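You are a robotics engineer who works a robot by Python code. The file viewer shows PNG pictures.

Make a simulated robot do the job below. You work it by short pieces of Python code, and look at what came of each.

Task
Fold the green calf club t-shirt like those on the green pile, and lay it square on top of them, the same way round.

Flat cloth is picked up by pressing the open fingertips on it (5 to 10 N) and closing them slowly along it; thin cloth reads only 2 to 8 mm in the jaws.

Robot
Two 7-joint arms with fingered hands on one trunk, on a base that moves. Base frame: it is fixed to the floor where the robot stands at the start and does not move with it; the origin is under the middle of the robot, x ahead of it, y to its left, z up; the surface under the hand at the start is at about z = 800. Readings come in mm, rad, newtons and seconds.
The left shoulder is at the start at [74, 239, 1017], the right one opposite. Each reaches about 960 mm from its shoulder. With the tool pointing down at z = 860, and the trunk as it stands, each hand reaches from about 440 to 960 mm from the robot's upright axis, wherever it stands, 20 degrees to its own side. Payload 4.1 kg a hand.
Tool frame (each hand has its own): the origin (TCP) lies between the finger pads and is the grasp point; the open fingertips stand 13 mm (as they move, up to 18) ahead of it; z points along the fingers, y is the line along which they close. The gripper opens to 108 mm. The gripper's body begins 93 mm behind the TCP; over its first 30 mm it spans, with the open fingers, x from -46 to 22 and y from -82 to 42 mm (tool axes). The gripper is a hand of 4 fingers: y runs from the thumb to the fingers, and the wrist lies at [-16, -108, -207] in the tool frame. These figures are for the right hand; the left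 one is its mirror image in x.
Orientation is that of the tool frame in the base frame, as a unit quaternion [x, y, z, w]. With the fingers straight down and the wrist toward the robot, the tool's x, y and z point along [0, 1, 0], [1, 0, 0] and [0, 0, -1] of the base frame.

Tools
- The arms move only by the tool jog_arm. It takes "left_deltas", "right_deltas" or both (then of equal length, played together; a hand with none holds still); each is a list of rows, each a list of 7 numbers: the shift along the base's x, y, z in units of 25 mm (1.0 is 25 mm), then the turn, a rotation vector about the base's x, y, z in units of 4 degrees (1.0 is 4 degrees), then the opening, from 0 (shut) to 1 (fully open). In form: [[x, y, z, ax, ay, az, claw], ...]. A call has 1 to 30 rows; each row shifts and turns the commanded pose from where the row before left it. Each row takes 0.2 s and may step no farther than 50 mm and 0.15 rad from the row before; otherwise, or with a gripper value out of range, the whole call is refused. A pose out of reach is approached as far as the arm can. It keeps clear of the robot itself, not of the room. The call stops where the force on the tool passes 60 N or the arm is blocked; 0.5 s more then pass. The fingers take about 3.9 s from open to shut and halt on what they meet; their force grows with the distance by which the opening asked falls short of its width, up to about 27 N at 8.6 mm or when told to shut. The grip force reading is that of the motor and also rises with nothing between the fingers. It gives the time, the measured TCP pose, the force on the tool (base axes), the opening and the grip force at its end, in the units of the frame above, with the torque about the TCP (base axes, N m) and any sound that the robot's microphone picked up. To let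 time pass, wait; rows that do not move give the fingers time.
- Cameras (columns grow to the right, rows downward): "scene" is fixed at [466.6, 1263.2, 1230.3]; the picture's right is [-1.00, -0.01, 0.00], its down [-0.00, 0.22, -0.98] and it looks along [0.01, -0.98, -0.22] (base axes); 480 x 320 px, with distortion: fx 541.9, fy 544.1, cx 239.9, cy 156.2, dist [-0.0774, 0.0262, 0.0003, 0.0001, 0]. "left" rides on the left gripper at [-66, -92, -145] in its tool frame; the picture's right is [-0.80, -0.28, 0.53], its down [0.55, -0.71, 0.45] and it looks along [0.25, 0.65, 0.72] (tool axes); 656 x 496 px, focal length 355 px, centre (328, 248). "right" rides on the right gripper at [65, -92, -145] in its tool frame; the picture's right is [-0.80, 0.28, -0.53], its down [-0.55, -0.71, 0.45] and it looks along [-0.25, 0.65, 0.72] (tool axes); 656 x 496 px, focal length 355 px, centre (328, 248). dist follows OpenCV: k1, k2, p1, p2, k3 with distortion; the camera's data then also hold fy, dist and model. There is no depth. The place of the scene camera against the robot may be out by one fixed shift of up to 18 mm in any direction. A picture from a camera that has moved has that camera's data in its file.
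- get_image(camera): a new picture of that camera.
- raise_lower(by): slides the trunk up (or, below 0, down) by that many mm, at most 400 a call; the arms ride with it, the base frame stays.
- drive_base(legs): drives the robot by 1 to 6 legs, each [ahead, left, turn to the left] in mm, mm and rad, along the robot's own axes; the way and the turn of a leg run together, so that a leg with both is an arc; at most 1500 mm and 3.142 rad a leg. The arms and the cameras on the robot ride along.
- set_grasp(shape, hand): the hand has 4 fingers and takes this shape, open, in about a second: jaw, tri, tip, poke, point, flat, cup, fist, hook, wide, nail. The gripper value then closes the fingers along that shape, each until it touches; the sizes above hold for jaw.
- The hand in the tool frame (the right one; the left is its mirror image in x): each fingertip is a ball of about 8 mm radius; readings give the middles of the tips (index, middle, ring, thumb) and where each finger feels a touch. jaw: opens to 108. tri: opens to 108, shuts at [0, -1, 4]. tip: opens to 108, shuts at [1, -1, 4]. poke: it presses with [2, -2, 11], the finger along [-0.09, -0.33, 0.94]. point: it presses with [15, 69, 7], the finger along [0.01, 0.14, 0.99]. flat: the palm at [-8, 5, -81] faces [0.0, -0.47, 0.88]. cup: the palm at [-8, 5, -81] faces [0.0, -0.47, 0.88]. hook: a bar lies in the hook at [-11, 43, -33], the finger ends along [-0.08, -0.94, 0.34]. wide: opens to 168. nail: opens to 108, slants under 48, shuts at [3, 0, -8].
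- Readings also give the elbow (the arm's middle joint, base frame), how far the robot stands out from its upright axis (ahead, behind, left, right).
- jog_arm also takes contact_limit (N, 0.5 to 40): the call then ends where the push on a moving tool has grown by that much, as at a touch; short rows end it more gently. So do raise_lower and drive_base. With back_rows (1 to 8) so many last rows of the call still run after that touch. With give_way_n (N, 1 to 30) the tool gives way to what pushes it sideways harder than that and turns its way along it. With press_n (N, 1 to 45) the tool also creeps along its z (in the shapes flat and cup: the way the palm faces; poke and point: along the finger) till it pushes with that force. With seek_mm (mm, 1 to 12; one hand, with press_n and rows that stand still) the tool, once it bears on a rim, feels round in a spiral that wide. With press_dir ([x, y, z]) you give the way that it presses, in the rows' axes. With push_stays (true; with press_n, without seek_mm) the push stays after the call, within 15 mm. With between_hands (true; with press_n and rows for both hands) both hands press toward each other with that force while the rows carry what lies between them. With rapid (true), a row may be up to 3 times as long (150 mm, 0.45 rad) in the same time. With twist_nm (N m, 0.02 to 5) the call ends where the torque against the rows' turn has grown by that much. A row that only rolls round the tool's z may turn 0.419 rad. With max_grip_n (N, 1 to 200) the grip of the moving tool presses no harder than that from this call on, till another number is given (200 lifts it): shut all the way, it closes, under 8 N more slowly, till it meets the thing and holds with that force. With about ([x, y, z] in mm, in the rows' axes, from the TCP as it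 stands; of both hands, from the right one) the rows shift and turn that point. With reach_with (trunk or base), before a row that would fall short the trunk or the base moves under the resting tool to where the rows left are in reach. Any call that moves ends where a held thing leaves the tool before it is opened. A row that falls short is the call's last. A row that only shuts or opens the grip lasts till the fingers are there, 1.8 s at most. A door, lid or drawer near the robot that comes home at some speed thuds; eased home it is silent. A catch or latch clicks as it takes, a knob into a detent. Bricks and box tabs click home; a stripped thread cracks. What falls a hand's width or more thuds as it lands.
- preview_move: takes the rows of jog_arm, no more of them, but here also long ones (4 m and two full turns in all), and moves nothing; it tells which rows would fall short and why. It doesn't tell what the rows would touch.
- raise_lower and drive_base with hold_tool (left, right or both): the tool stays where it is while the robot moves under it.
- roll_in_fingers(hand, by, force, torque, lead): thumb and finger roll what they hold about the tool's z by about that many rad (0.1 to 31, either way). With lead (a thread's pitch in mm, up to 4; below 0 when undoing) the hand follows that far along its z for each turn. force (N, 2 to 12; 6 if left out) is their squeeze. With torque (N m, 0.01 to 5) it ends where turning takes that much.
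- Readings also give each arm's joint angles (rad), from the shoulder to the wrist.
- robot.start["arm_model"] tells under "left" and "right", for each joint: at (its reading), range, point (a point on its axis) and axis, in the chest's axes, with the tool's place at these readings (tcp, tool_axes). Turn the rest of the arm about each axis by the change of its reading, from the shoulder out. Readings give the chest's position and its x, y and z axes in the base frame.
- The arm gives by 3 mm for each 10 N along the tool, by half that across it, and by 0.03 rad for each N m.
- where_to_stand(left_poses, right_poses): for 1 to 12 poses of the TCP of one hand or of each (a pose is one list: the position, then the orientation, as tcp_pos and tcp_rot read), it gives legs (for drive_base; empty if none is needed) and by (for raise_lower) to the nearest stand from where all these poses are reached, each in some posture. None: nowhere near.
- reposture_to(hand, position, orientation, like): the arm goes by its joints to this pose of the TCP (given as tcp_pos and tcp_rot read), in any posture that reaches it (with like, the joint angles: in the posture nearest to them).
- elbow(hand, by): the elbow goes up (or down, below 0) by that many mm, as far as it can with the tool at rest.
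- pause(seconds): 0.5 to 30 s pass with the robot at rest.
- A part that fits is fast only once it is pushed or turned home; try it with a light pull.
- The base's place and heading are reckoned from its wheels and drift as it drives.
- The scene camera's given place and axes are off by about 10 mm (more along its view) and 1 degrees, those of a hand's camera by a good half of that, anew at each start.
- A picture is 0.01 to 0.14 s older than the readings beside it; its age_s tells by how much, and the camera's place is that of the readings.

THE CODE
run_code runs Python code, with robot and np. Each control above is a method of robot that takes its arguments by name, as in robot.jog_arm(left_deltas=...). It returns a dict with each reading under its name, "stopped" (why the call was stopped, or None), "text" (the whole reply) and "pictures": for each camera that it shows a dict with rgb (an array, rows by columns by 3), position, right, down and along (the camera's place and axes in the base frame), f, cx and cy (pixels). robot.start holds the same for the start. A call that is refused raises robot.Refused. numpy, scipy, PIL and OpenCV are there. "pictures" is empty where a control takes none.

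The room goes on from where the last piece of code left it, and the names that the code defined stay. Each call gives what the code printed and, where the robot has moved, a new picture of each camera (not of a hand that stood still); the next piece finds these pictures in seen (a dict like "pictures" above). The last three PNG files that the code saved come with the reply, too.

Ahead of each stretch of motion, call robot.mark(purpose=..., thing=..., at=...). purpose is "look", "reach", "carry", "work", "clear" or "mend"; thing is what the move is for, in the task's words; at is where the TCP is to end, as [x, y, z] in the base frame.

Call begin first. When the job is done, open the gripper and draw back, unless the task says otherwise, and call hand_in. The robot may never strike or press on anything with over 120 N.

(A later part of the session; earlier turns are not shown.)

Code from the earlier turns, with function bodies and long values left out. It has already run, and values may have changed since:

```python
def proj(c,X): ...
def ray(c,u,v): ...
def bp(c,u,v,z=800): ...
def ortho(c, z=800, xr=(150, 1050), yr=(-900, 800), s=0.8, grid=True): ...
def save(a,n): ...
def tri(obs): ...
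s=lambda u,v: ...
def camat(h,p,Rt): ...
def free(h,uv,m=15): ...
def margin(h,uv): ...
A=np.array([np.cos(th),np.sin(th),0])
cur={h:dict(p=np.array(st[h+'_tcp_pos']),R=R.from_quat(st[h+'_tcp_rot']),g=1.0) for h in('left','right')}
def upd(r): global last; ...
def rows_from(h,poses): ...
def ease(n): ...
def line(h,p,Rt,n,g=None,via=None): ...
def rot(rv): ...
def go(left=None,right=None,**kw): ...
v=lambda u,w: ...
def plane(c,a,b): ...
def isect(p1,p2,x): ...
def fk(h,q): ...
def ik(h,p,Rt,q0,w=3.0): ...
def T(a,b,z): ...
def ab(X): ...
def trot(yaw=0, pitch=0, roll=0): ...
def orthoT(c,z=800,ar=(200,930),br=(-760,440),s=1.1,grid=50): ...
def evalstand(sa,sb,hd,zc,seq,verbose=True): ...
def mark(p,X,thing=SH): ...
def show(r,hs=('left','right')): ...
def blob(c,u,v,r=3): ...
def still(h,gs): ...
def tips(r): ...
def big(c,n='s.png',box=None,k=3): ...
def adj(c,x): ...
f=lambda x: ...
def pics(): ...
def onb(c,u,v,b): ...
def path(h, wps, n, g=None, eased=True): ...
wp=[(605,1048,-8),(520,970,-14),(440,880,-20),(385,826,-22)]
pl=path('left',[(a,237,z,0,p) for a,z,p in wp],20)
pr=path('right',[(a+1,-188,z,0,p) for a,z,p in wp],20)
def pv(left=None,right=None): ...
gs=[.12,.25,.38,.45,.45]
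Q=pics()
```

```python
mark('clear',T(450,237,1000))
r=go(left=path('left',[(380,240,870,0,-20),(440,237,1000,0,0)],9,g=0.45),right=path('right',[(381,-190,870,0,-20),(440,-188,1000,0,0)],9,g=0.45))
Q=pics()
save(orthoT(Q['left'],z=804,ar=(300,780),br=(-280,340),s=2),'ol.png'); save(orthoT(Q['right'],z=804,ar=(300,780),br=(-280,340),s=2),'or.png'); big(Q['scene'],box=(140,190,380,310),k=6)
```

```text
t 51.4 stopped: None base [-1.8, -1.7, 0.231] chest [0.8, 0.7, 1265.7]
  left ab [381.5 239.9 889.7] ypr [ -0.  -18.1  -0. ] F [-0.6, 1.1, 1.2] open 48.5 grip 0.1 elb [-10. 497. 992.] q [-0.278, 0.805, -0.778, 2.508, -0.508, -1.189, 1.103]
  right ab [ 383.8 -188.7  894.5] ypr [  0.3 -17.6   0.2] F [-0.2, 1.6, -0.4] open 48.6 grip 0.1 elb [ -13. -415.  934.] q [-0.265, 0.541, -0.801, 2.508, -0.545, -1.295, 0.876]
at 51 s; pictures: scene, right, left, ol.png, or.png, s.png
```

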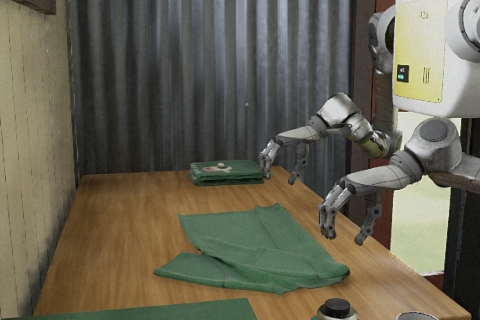

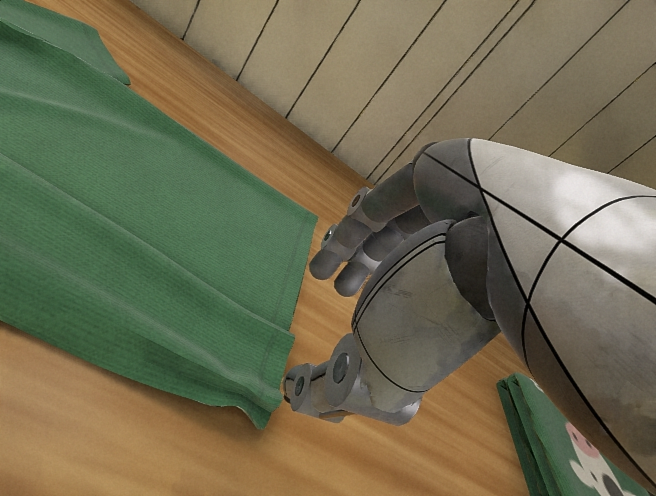

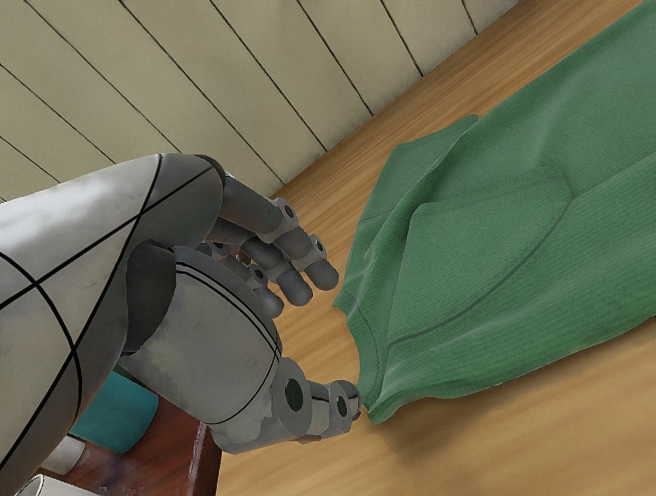

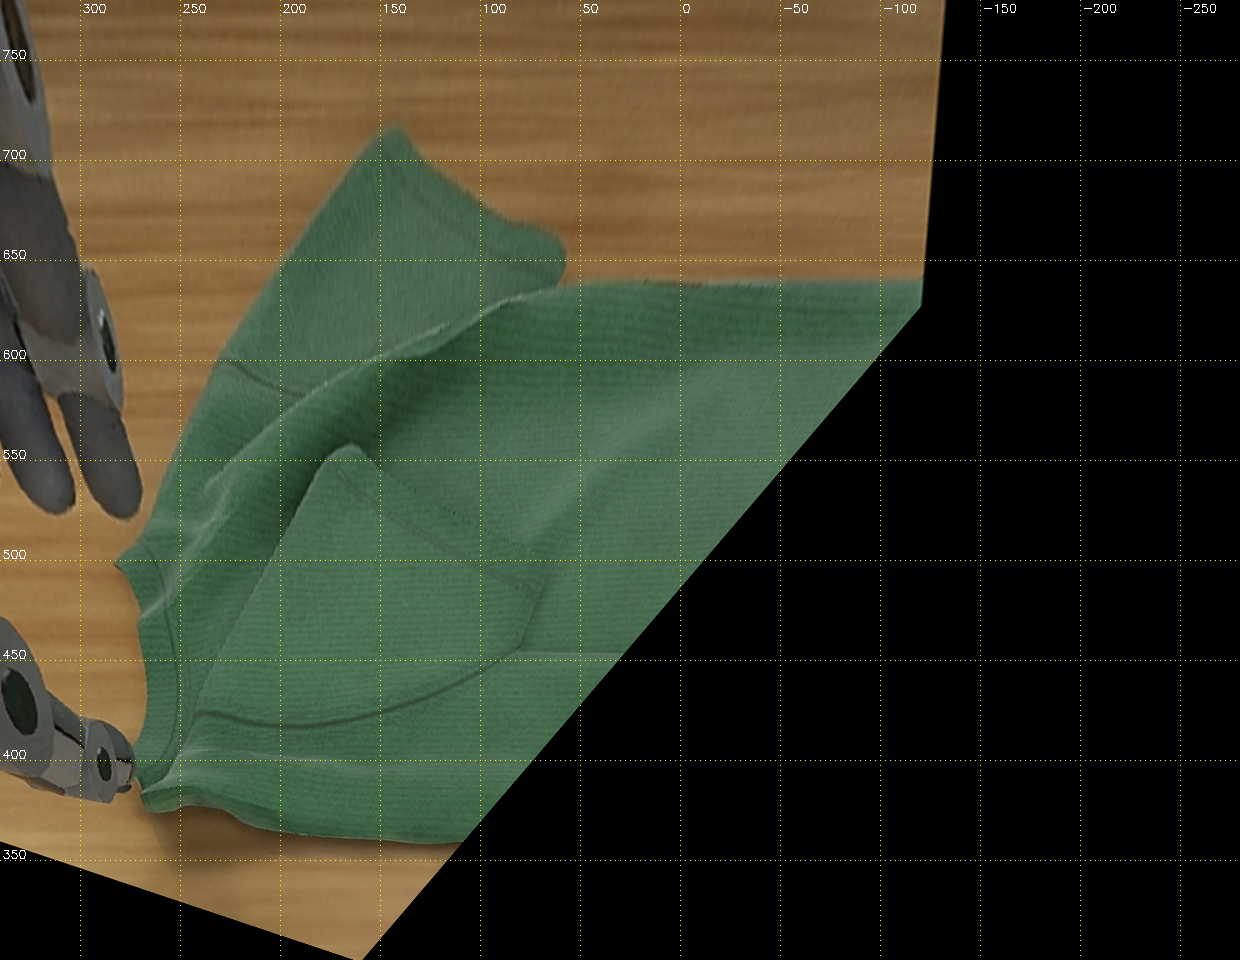

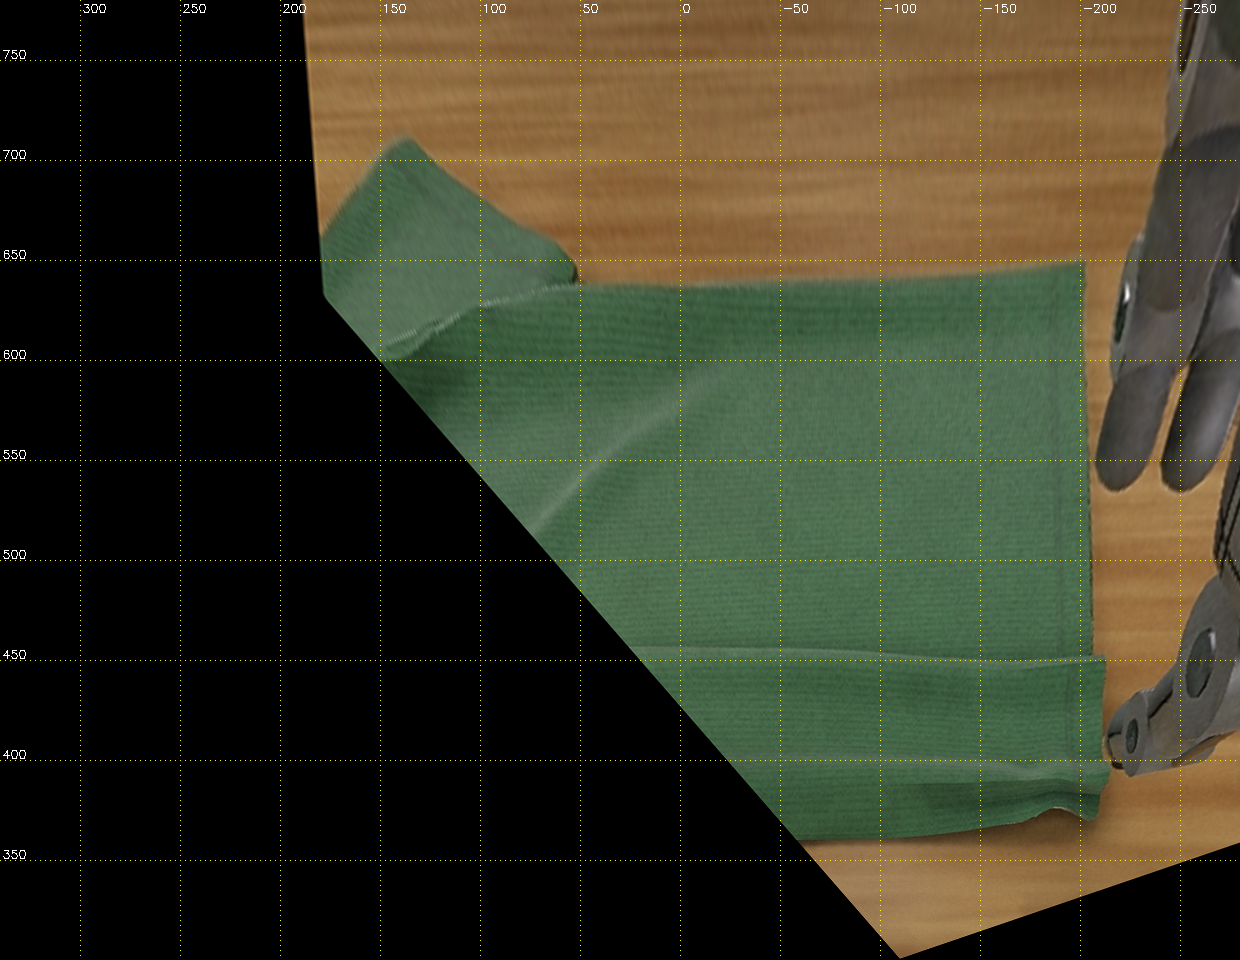

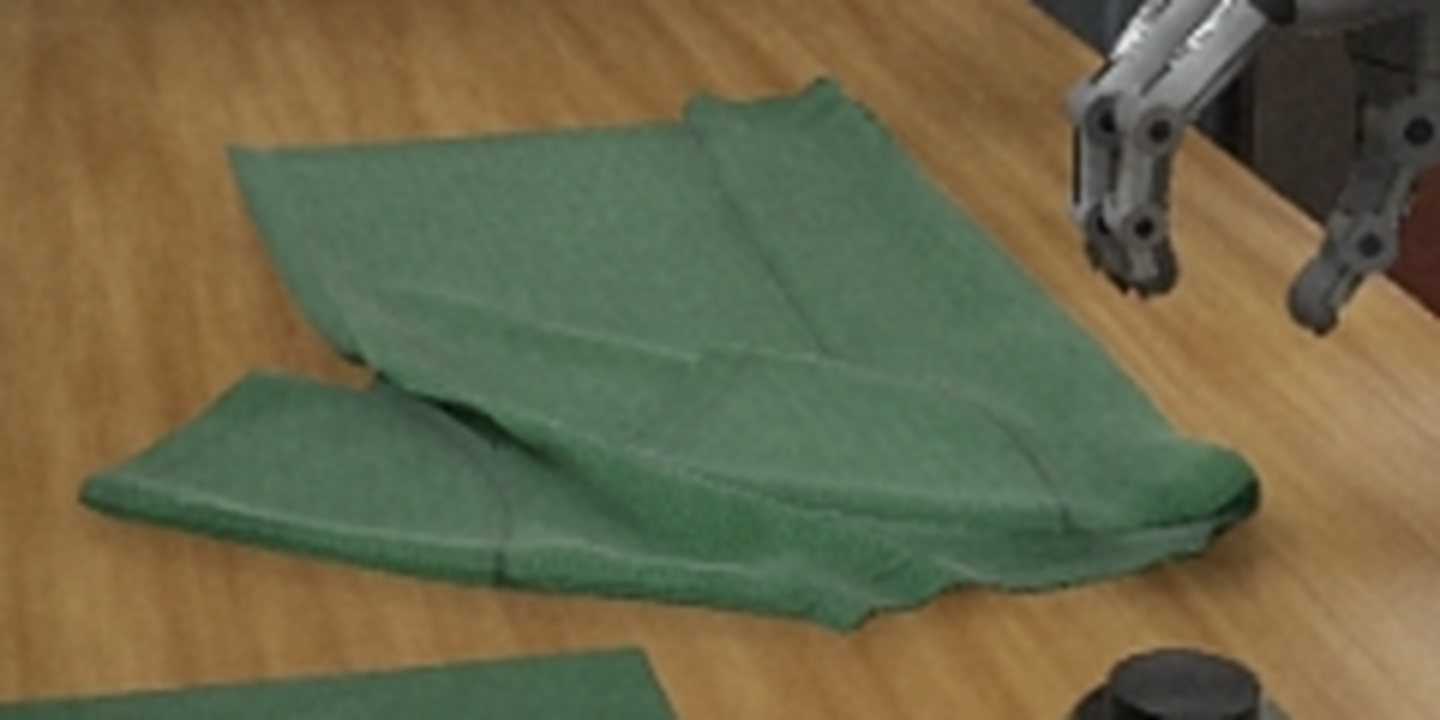

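```python
Q1=Q
pl=path('left',[(520,195,905,0,-8),(680,137,865,0,0)],11,g=0.43); pr=path('right',[(500,-185,895,0,-8),(615,-180,858,0,0)],11,g=0.41)
if pv(pl,pr):
    mark('reach',T(690,137,815))
    r=go(left=pl,right=pr)
    Q=pics()
    save(np.hstack([orthoT(Q['left'],z=804,ar=(520,780),br=(-20,240),s=2.6),orthoT(Q['right'],z=804,ar=(520,780),br=(-260,0),s=2.6)]),'o.png')
```

```text
every row is in reach
left fingertips at the last pose, as now bent (base frame): [[665.0, 284.0, 861.0], [661.0, 302.0, 861.0], [658.0, 320.0, 865.0], [599.0, 282.0, 862.0]]
right fingertips at the last pose, as now bent (base frame): [[669.0, -23.0, 854.0], [673.0, -40.0, 854.0], [677.0, -57.0, 858.0], [608.0, -48.0, 855.0]]
t 54.6 stopped: None base [-1.8, -1.7, 0.231] chest [4.9, 1.0, 1264.8]
  left ab [680.4 136.1 864.1] ypr [-0.  -0.   0.2] F [-0.9, 2.5, -1.6] open 46.9 grip 0.0 elb [ 324.  378. 1005.] q [0.632, 0.504, -0.815, 1.73, 0.272, -1.381, 0.99]
  right ab [ 615.2 -180.4  857.5] ypr [0.1 0.2 0. ] F [0.9, -0.2, -0.6] open 44.8 grip 0.0 elb [ 240. -370.  944.] q [0.365, 0.424, -0.571, 1.934, 0.136, -1.48, 0.757]
at 55 s; pictures: scene, right, left, o.png
```

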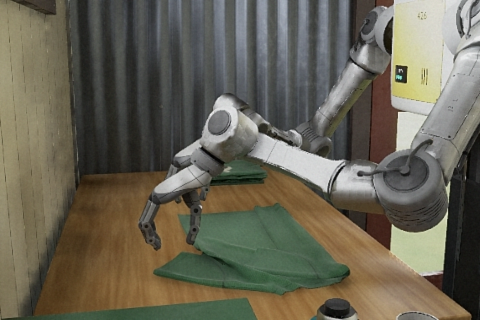

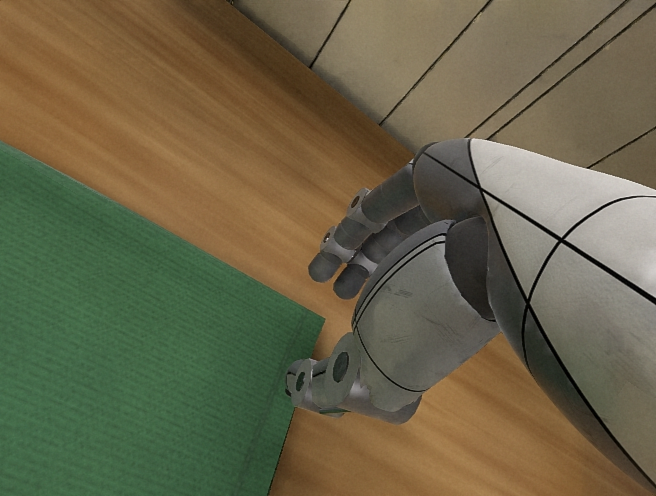

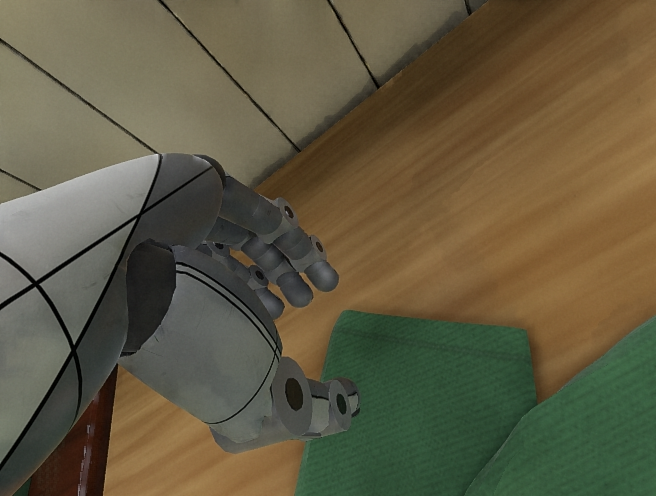

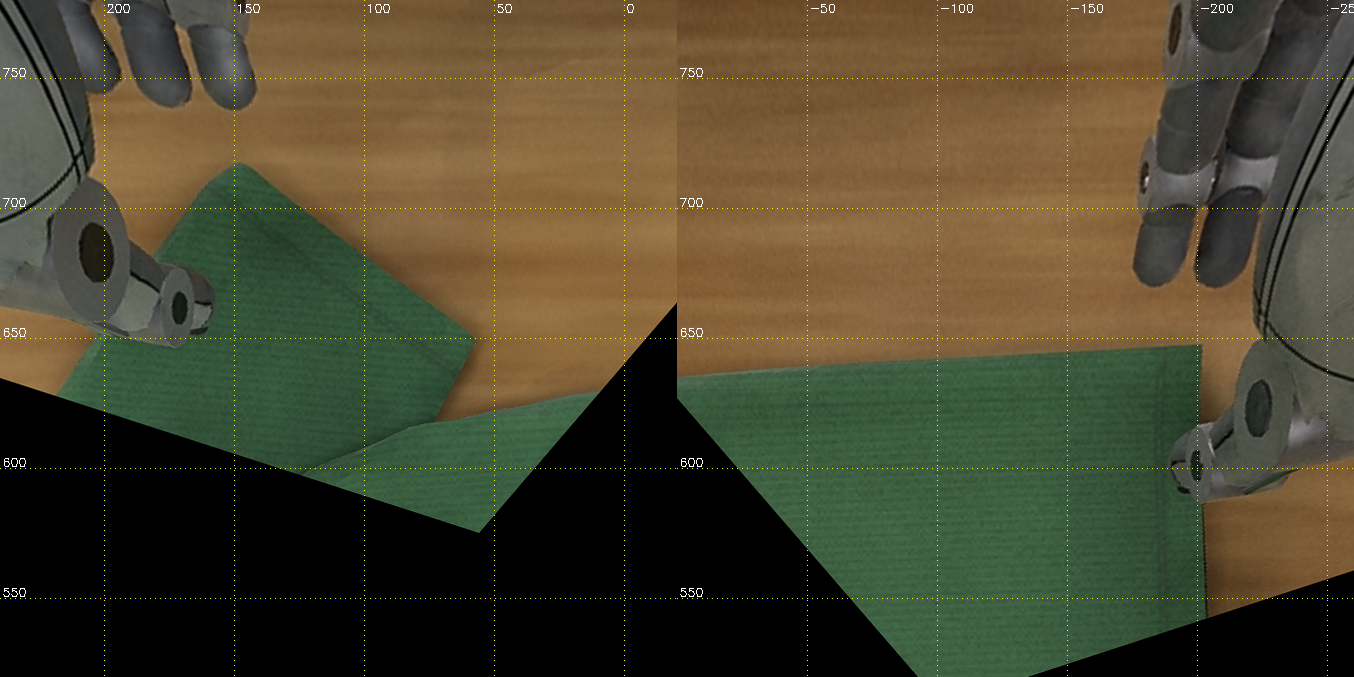

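```python
r=go(left=line('left',T(692,140,820),trot(),5),right=line('right',T(623,-180,820),trot(),5))
r=go(left=still('left',[.43]*5),right=still('right',[.41]*5),press_n=7)
Q=pics()
n=11
gl=list(np.linspace(.43,0,n+1)[1:])+[0,0]; gr=list(np.linspace(.41,0,n+1)[1:])+[0,0]
p0=cur['right']['p'].copy(); sh=np.r_[np.linspace(0,20,n+1)[:-1],21,21]
pr=[(p0-A*d,cur['right']['R'],g) for d,g in zip(sh,gr)]
r=go(left=still('left',gl),right=pr,press_n=7); tips(r)
Q=pics(); big(Q['left'],'l.png',box=(200,200,500,450),k=4); big(Q['right'],'r.png',box=(156,200,456,450),k=4);big(Q['scene'],box=(120,180,360,310),k=6)
```

```text
t 56.7 stopped: None base [-1.8, -1.7, 0.231] chest [4.8, 1.0, 1264.0]
  left ab [692.4 140.6 820.6] ypr [-0.  -0.   0.2] F [-0.7, 0.9, 0.2] open 46.9 grip 0.1 elb [320. 372. 997.] q [0.62, 0.485, -0.848, 1.606, 0.246, -1.257, 0.993]
  right ab [ 622.9 -180.3  819.7] ypr [0.1 0.2 0. ] F [-0.7, 0.2, -0.2] open 44.8 grip 0.1 elb [ 232. -365.  937.] q [0.344, 0.408, -0.59, 1.836, 0.106, -1.374, 0.756]
t 58.2 stopped: None base [-1.8, -1.8, 0.231] chest [3.0, 0.5, 1264.1]
  left ab [692.7 140.1 813.6] ypr [-0.1 -0.1  0.2] F [-1.2, 1.1, 7.5] open 47.1 grip 0.0 elb [319. 369. 995.] q [0.616, 0.476, -0.852, 1.581, 0.239, -1.237, 0.991]
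  right ab [ 622.6 -180.3  813.2] ypr [ 0.1  0.2 -0.1] F [0.3, -1.3, 8.5] open 45.0 grip 0.0 elb [ 231. -363.  936.] q [0.342, 0.403, -0.592, 1.815, 0.103, -1.358, 0.754]
t 61.5 stopped: None base [-1.8, -1.7, 0.231] chest [2.9, 0.9, 1264.0]
  left ab [692.9 141.4 812.2] ypr [-0.  -0.4  0.2] F [-1.0, 2.4, 6.2] open 4.8 grip 26.9 elb [317. 369. 994.] q [0.611, 0.476, -0.852, 1.58, 0.23, -1.23, 0.993]
  right ab [ 602.7 -180.1  812.3] ypr [-0.  -0.5  0.1] F [2.4, -0.4, 8.2] open 8.4 grip 27.3 elb [ 213. -367.  929.] q [0.293, 0.408, -0.597, 1.876, 0.07, -1.365, 0.764]
   left_fingertips [[-14.0, 6.8, 2.8], [10.4, 8.9, 3.1], [26.6, 6.7, 0.8], [-2.0, -2.2, 0.1]]
   left_touch [[-12.2, 9.1, 11.4], None, None, None]
   right_fingertips [[7.9, 13.2, 3.9], [-9.9, 11.0, 3.2], [-26.5, 7.4, 0.9], [1.8, -2.4, 0.3]]
   right_touch [[8.2, 14.5, 12.3], None, None, None]
at 62 s; pictures: scene, right, left, l.png, r.png, s.png
```

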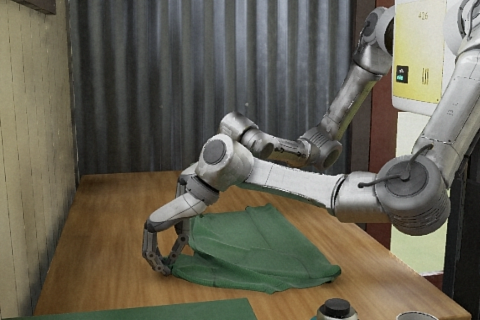

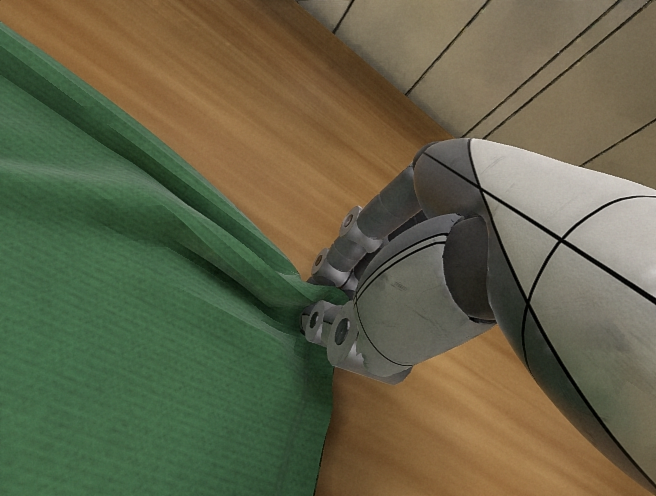

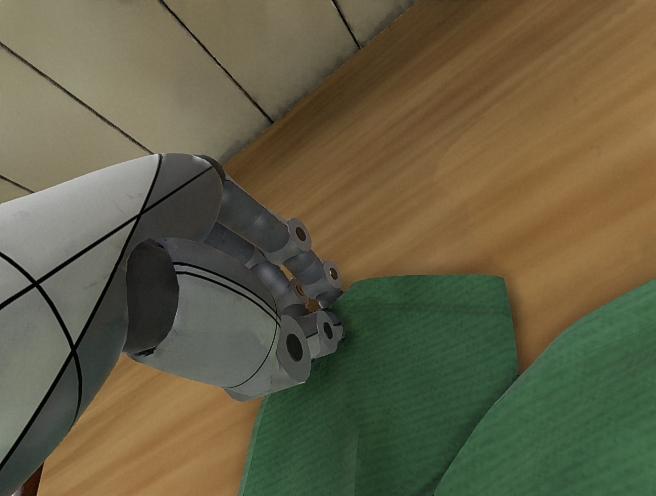

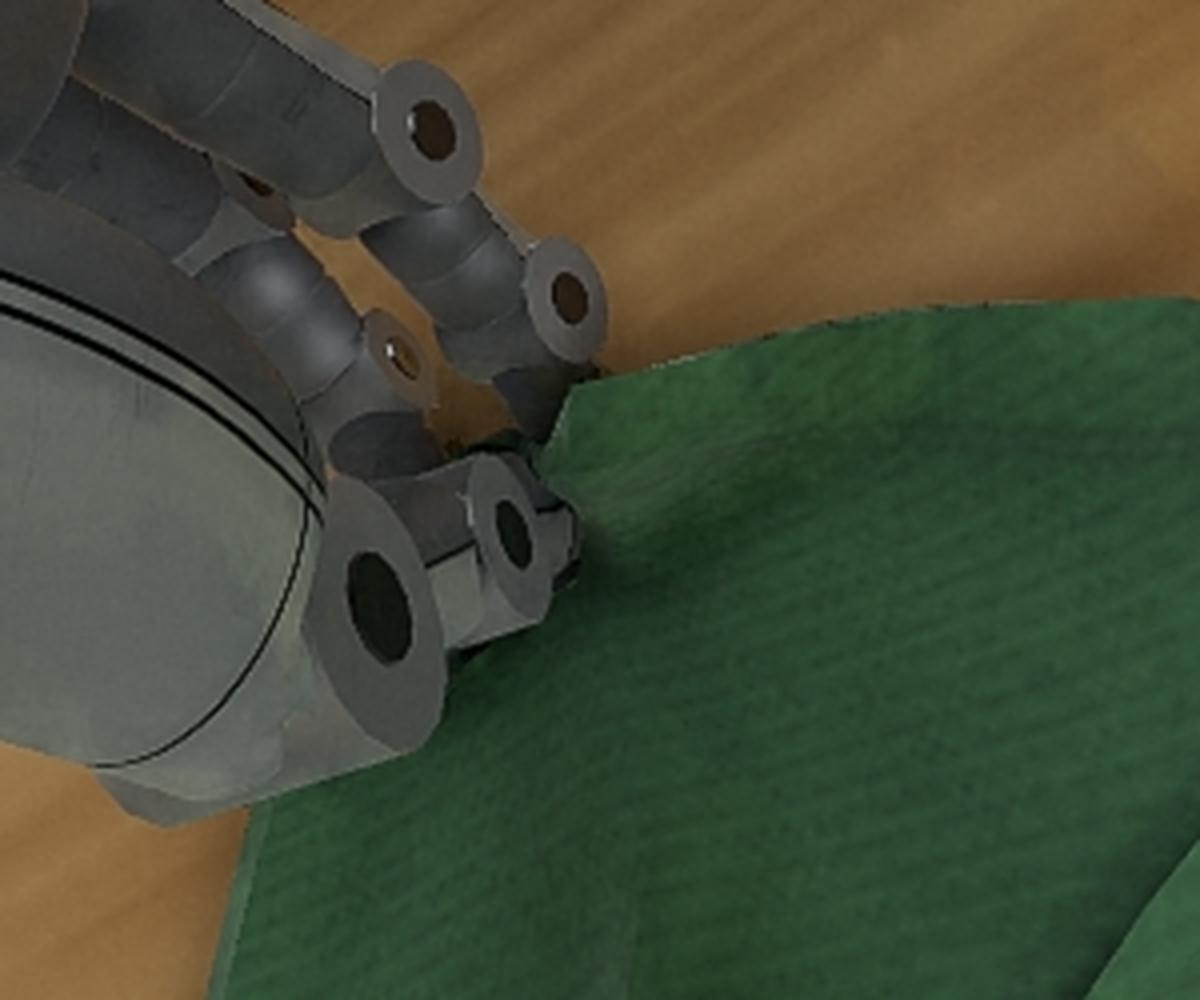

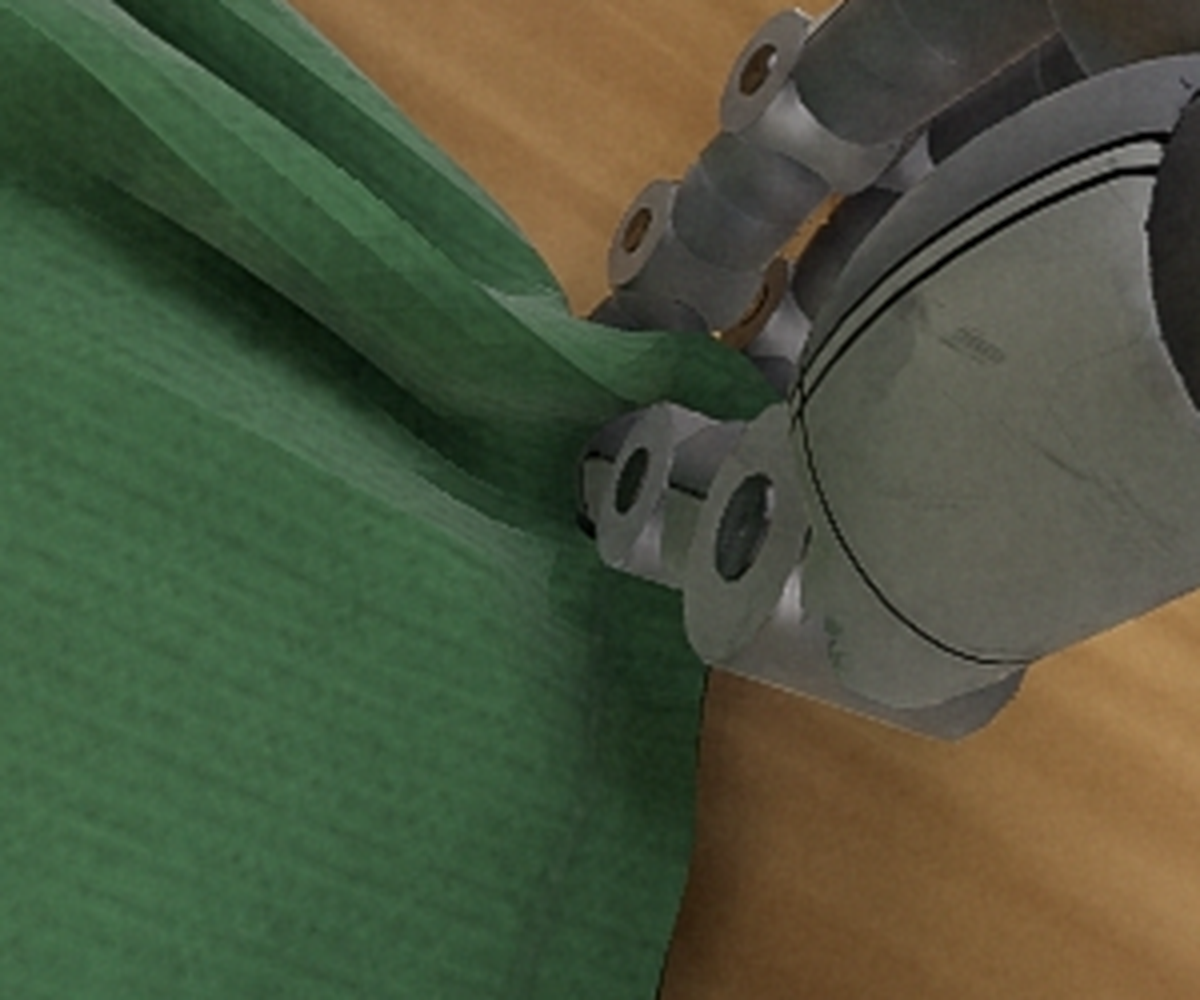

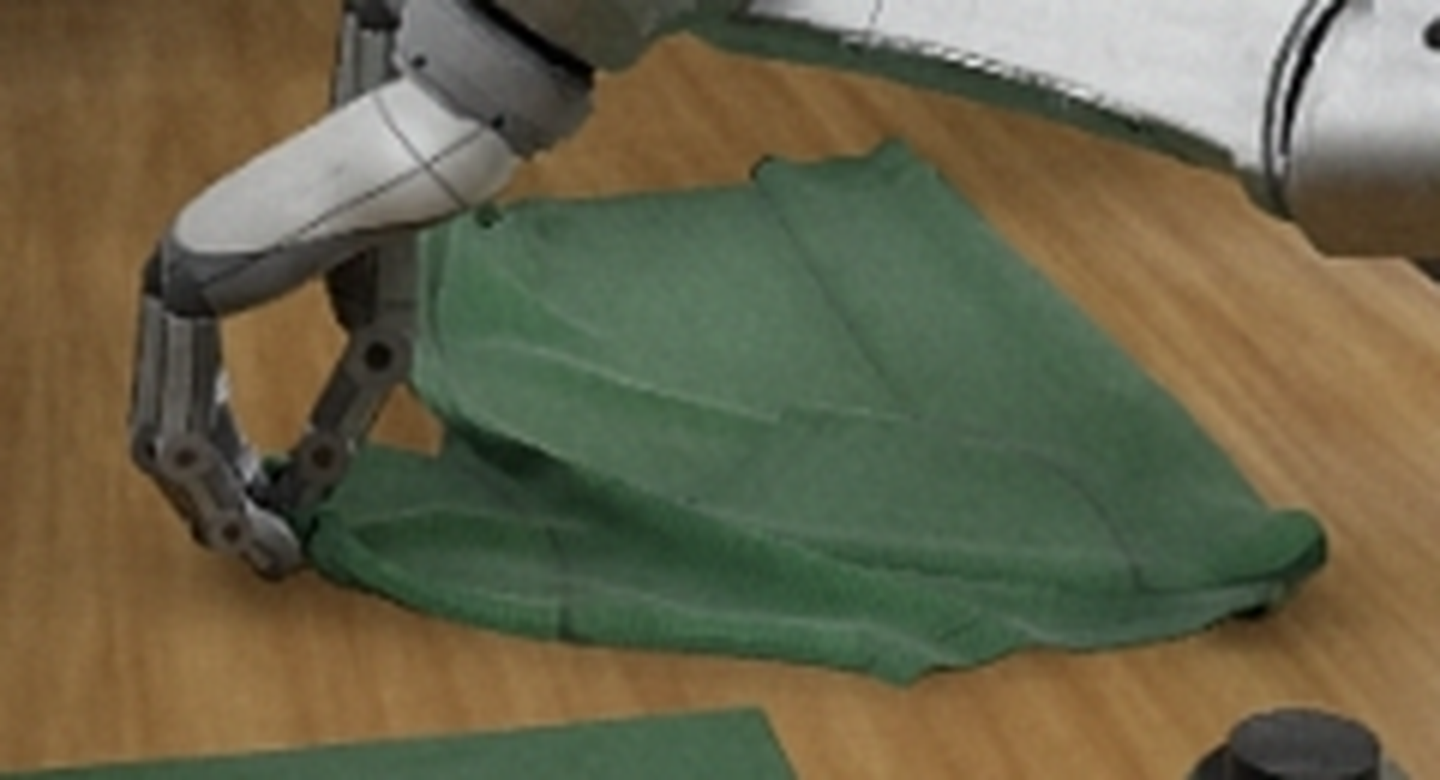

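```python
o1=orthoT(Q1['scene'],z=804,ar=(320,760),br=(-280,320),s=1.6); o2=orthoT(Q['scene'],z=804,ar=(320,760),br=(-280,320),s=1.6)
save(np.vstack([o1,o2]),'o.png')
save(np.hstack([orthoT(Q['left'],z=804,ar=(520,780),br=(-20,240),s=2.6),orthoT(Q['right'],z=804,ar=(480,740),br=(-230,30),s=2.6)]),'o2.png')
```

```text
at 62 s; pictures: o.png, o2.png
```

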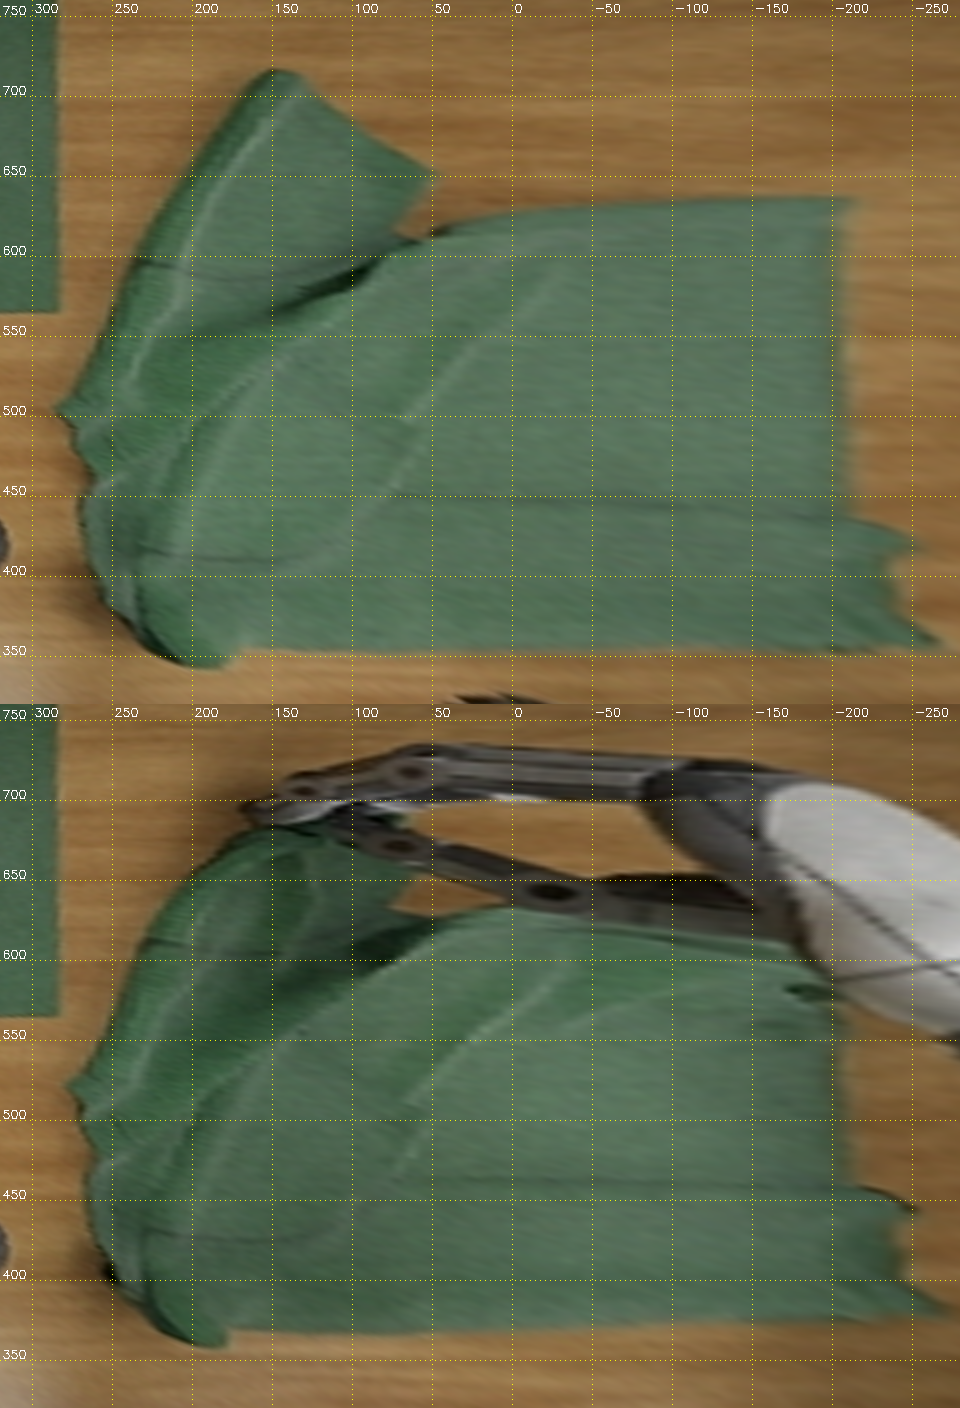

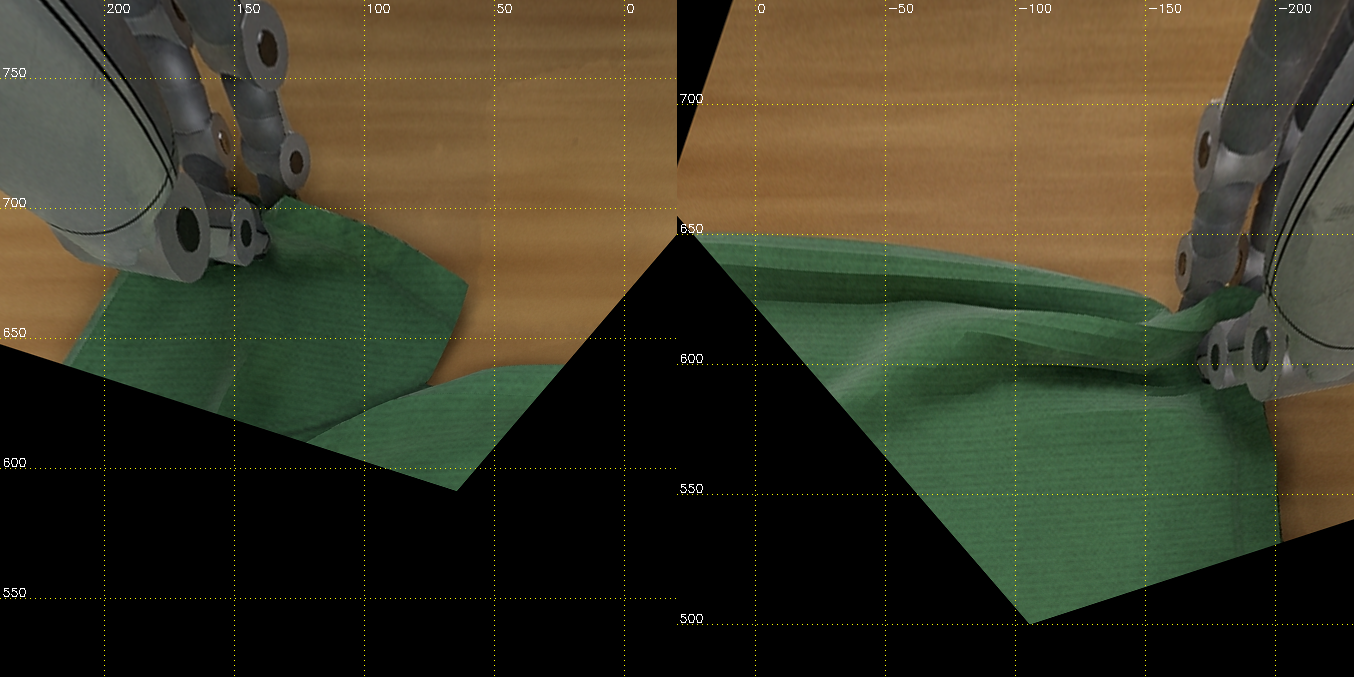

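```python
pl=path('left',[(690,158,865,0,0),(645,167,925,0,-3),(575,168,955,0,-8)],11); pr=path('right',[(606,-180,830,0,0),(596,-180,853,0,-3),(575,-180,868,0,-8)],11)
mark('work',T(445,168,838))
r=go(left=pl,right=pr); tips(r)
Q=pics(); big(Q['scene'],box=(120,150,360,310),k=6)
```

```text
t 64.9 stopped: None base [-1.8, -1.7, 0.231] chest [4.0, 1.2, 1265.4]
  left ab [574.7 167.2 951.2] ypr [ 0.  -7.6 -0.4] F [0.3, 1.6, 1.6] open 1.3 grip 27.2 elb [ 267.  442. 1002.] q [0.478, 0.663, -0.777, 2.253, 0.159, -1.607, 1.079]
  right ab [ 574.2 -179.6  862.9] ypr [-0.1 -7.7 -0. ] F [0.0, 1.1, -0.7] open 1.5 grip 27.2 elb [ 183. -377.  924.] q [0.216, 0.428, -0.604, 2.079, -0.056, -1.407, 0.787]
   left_fingertips [[-10.4, 12.1, 6.0], [11.4, 7.9, 3.3], [28.0, 3.6, 1.2], [-2.9, 0.1, -0.1]]
   right_fingertips [[5.2, 12.4, 4.6], [-9.5, 8.4, 4.0], [-26.4, 3.4, 0.1], [1.9, -1.5, 1.2]]
at 65 s; pictures: scene, right, left, s.png
```

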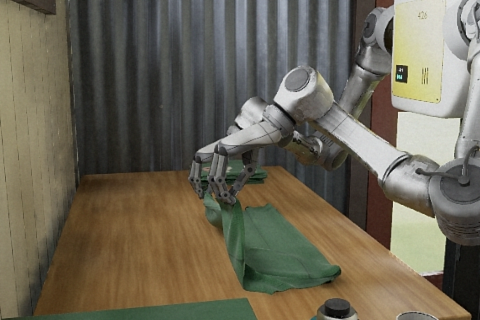

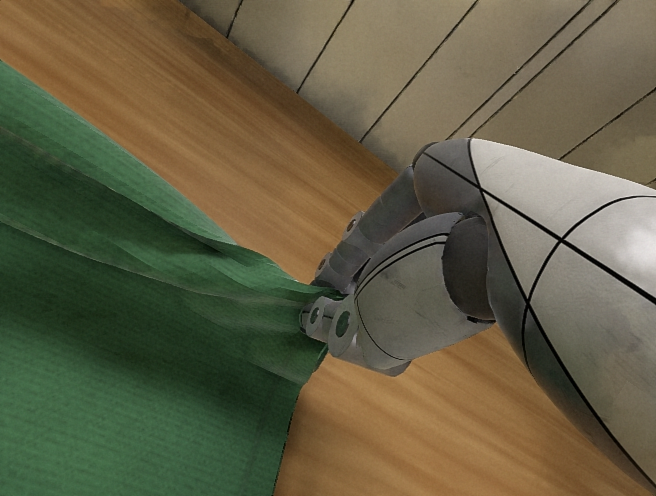

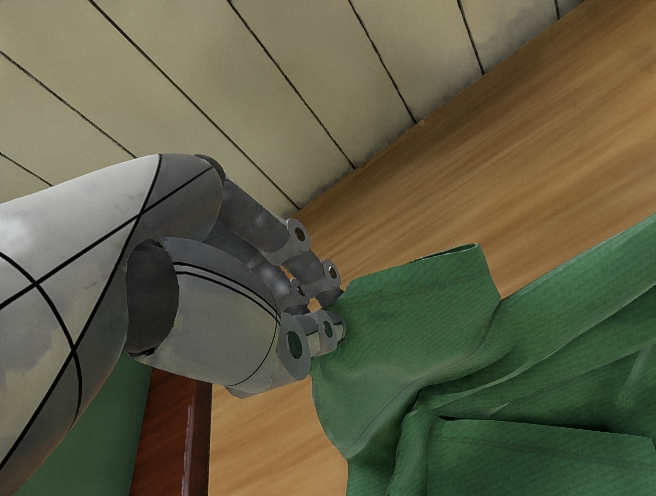

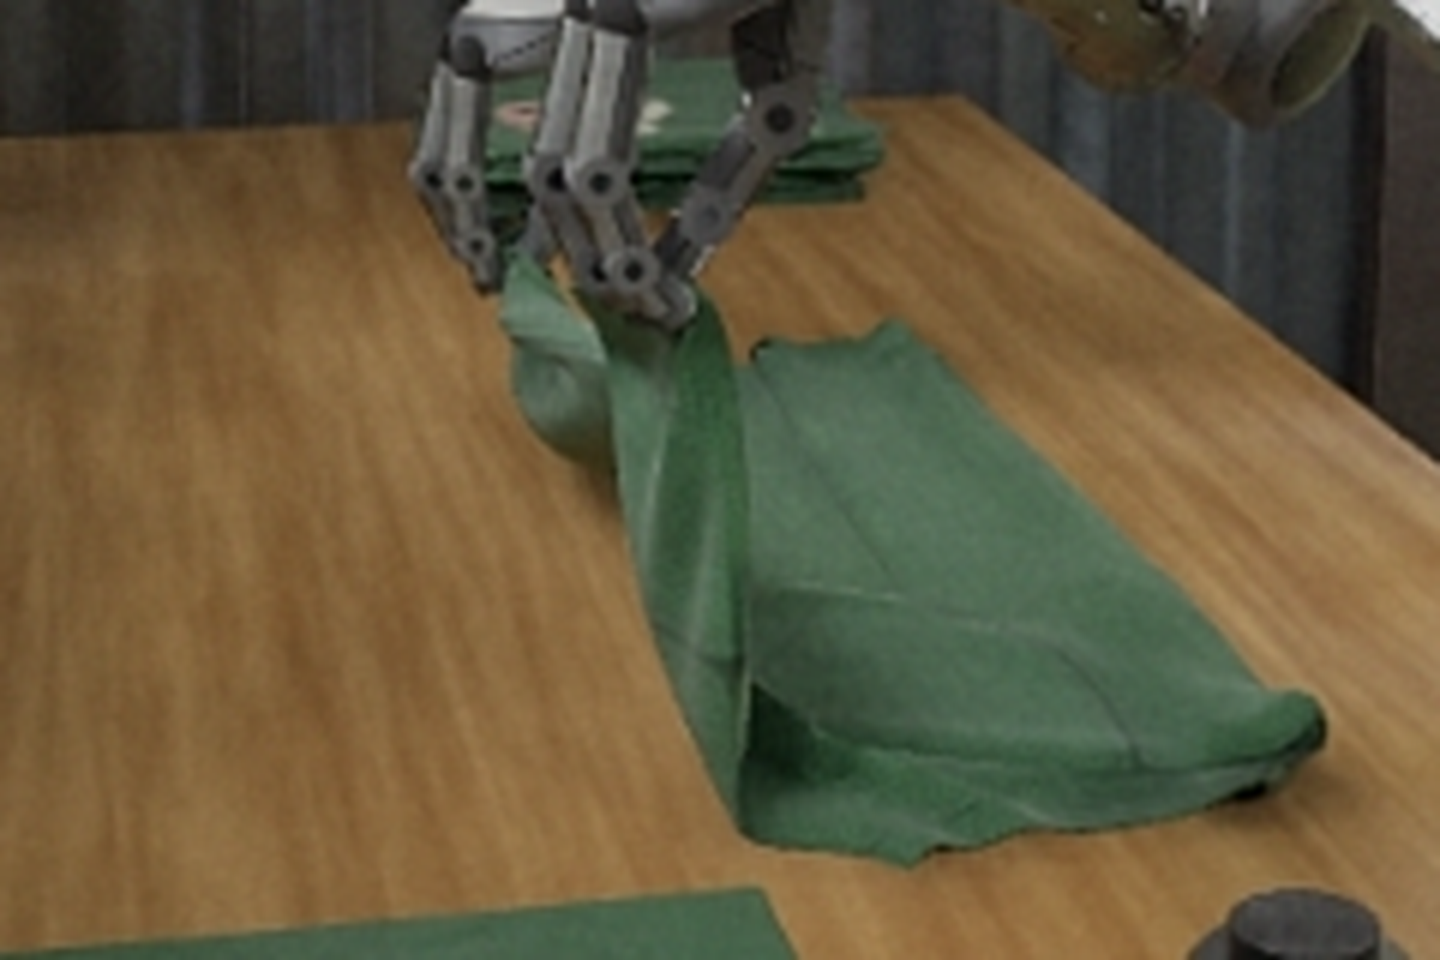

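```python
def enh(c,n,box=None,k=3,gain=1.6):
    a=c['rgb'].astype(float); a=np.clip(255*(a/255*gain)**0.9,0,255).astype(np.uint8); big(dict(rgb=a),n,box,k)
enh(Q['left'],'l.png',box=(290,180,656,496),k=4); enh(Q['right'],'r.png',box=(0,50,400,496),k=3)
for uv in [(745,835),(912,862),(1325,725),(1240,795)]:
    print(ab(bp(Q['scene'],120+uv[0]/6,150+uv[1]/6,804)).round())
print(onb(Q['scene'],120+745/6,150+660/6,250).round())
```

```text
[562. 251. 804.]
[518. 278. 804.]
[363. 210. 804.]
[408. 254. 804.]
[562. 250. 858.]
at 65 s; pictures: l.png, r.png
```

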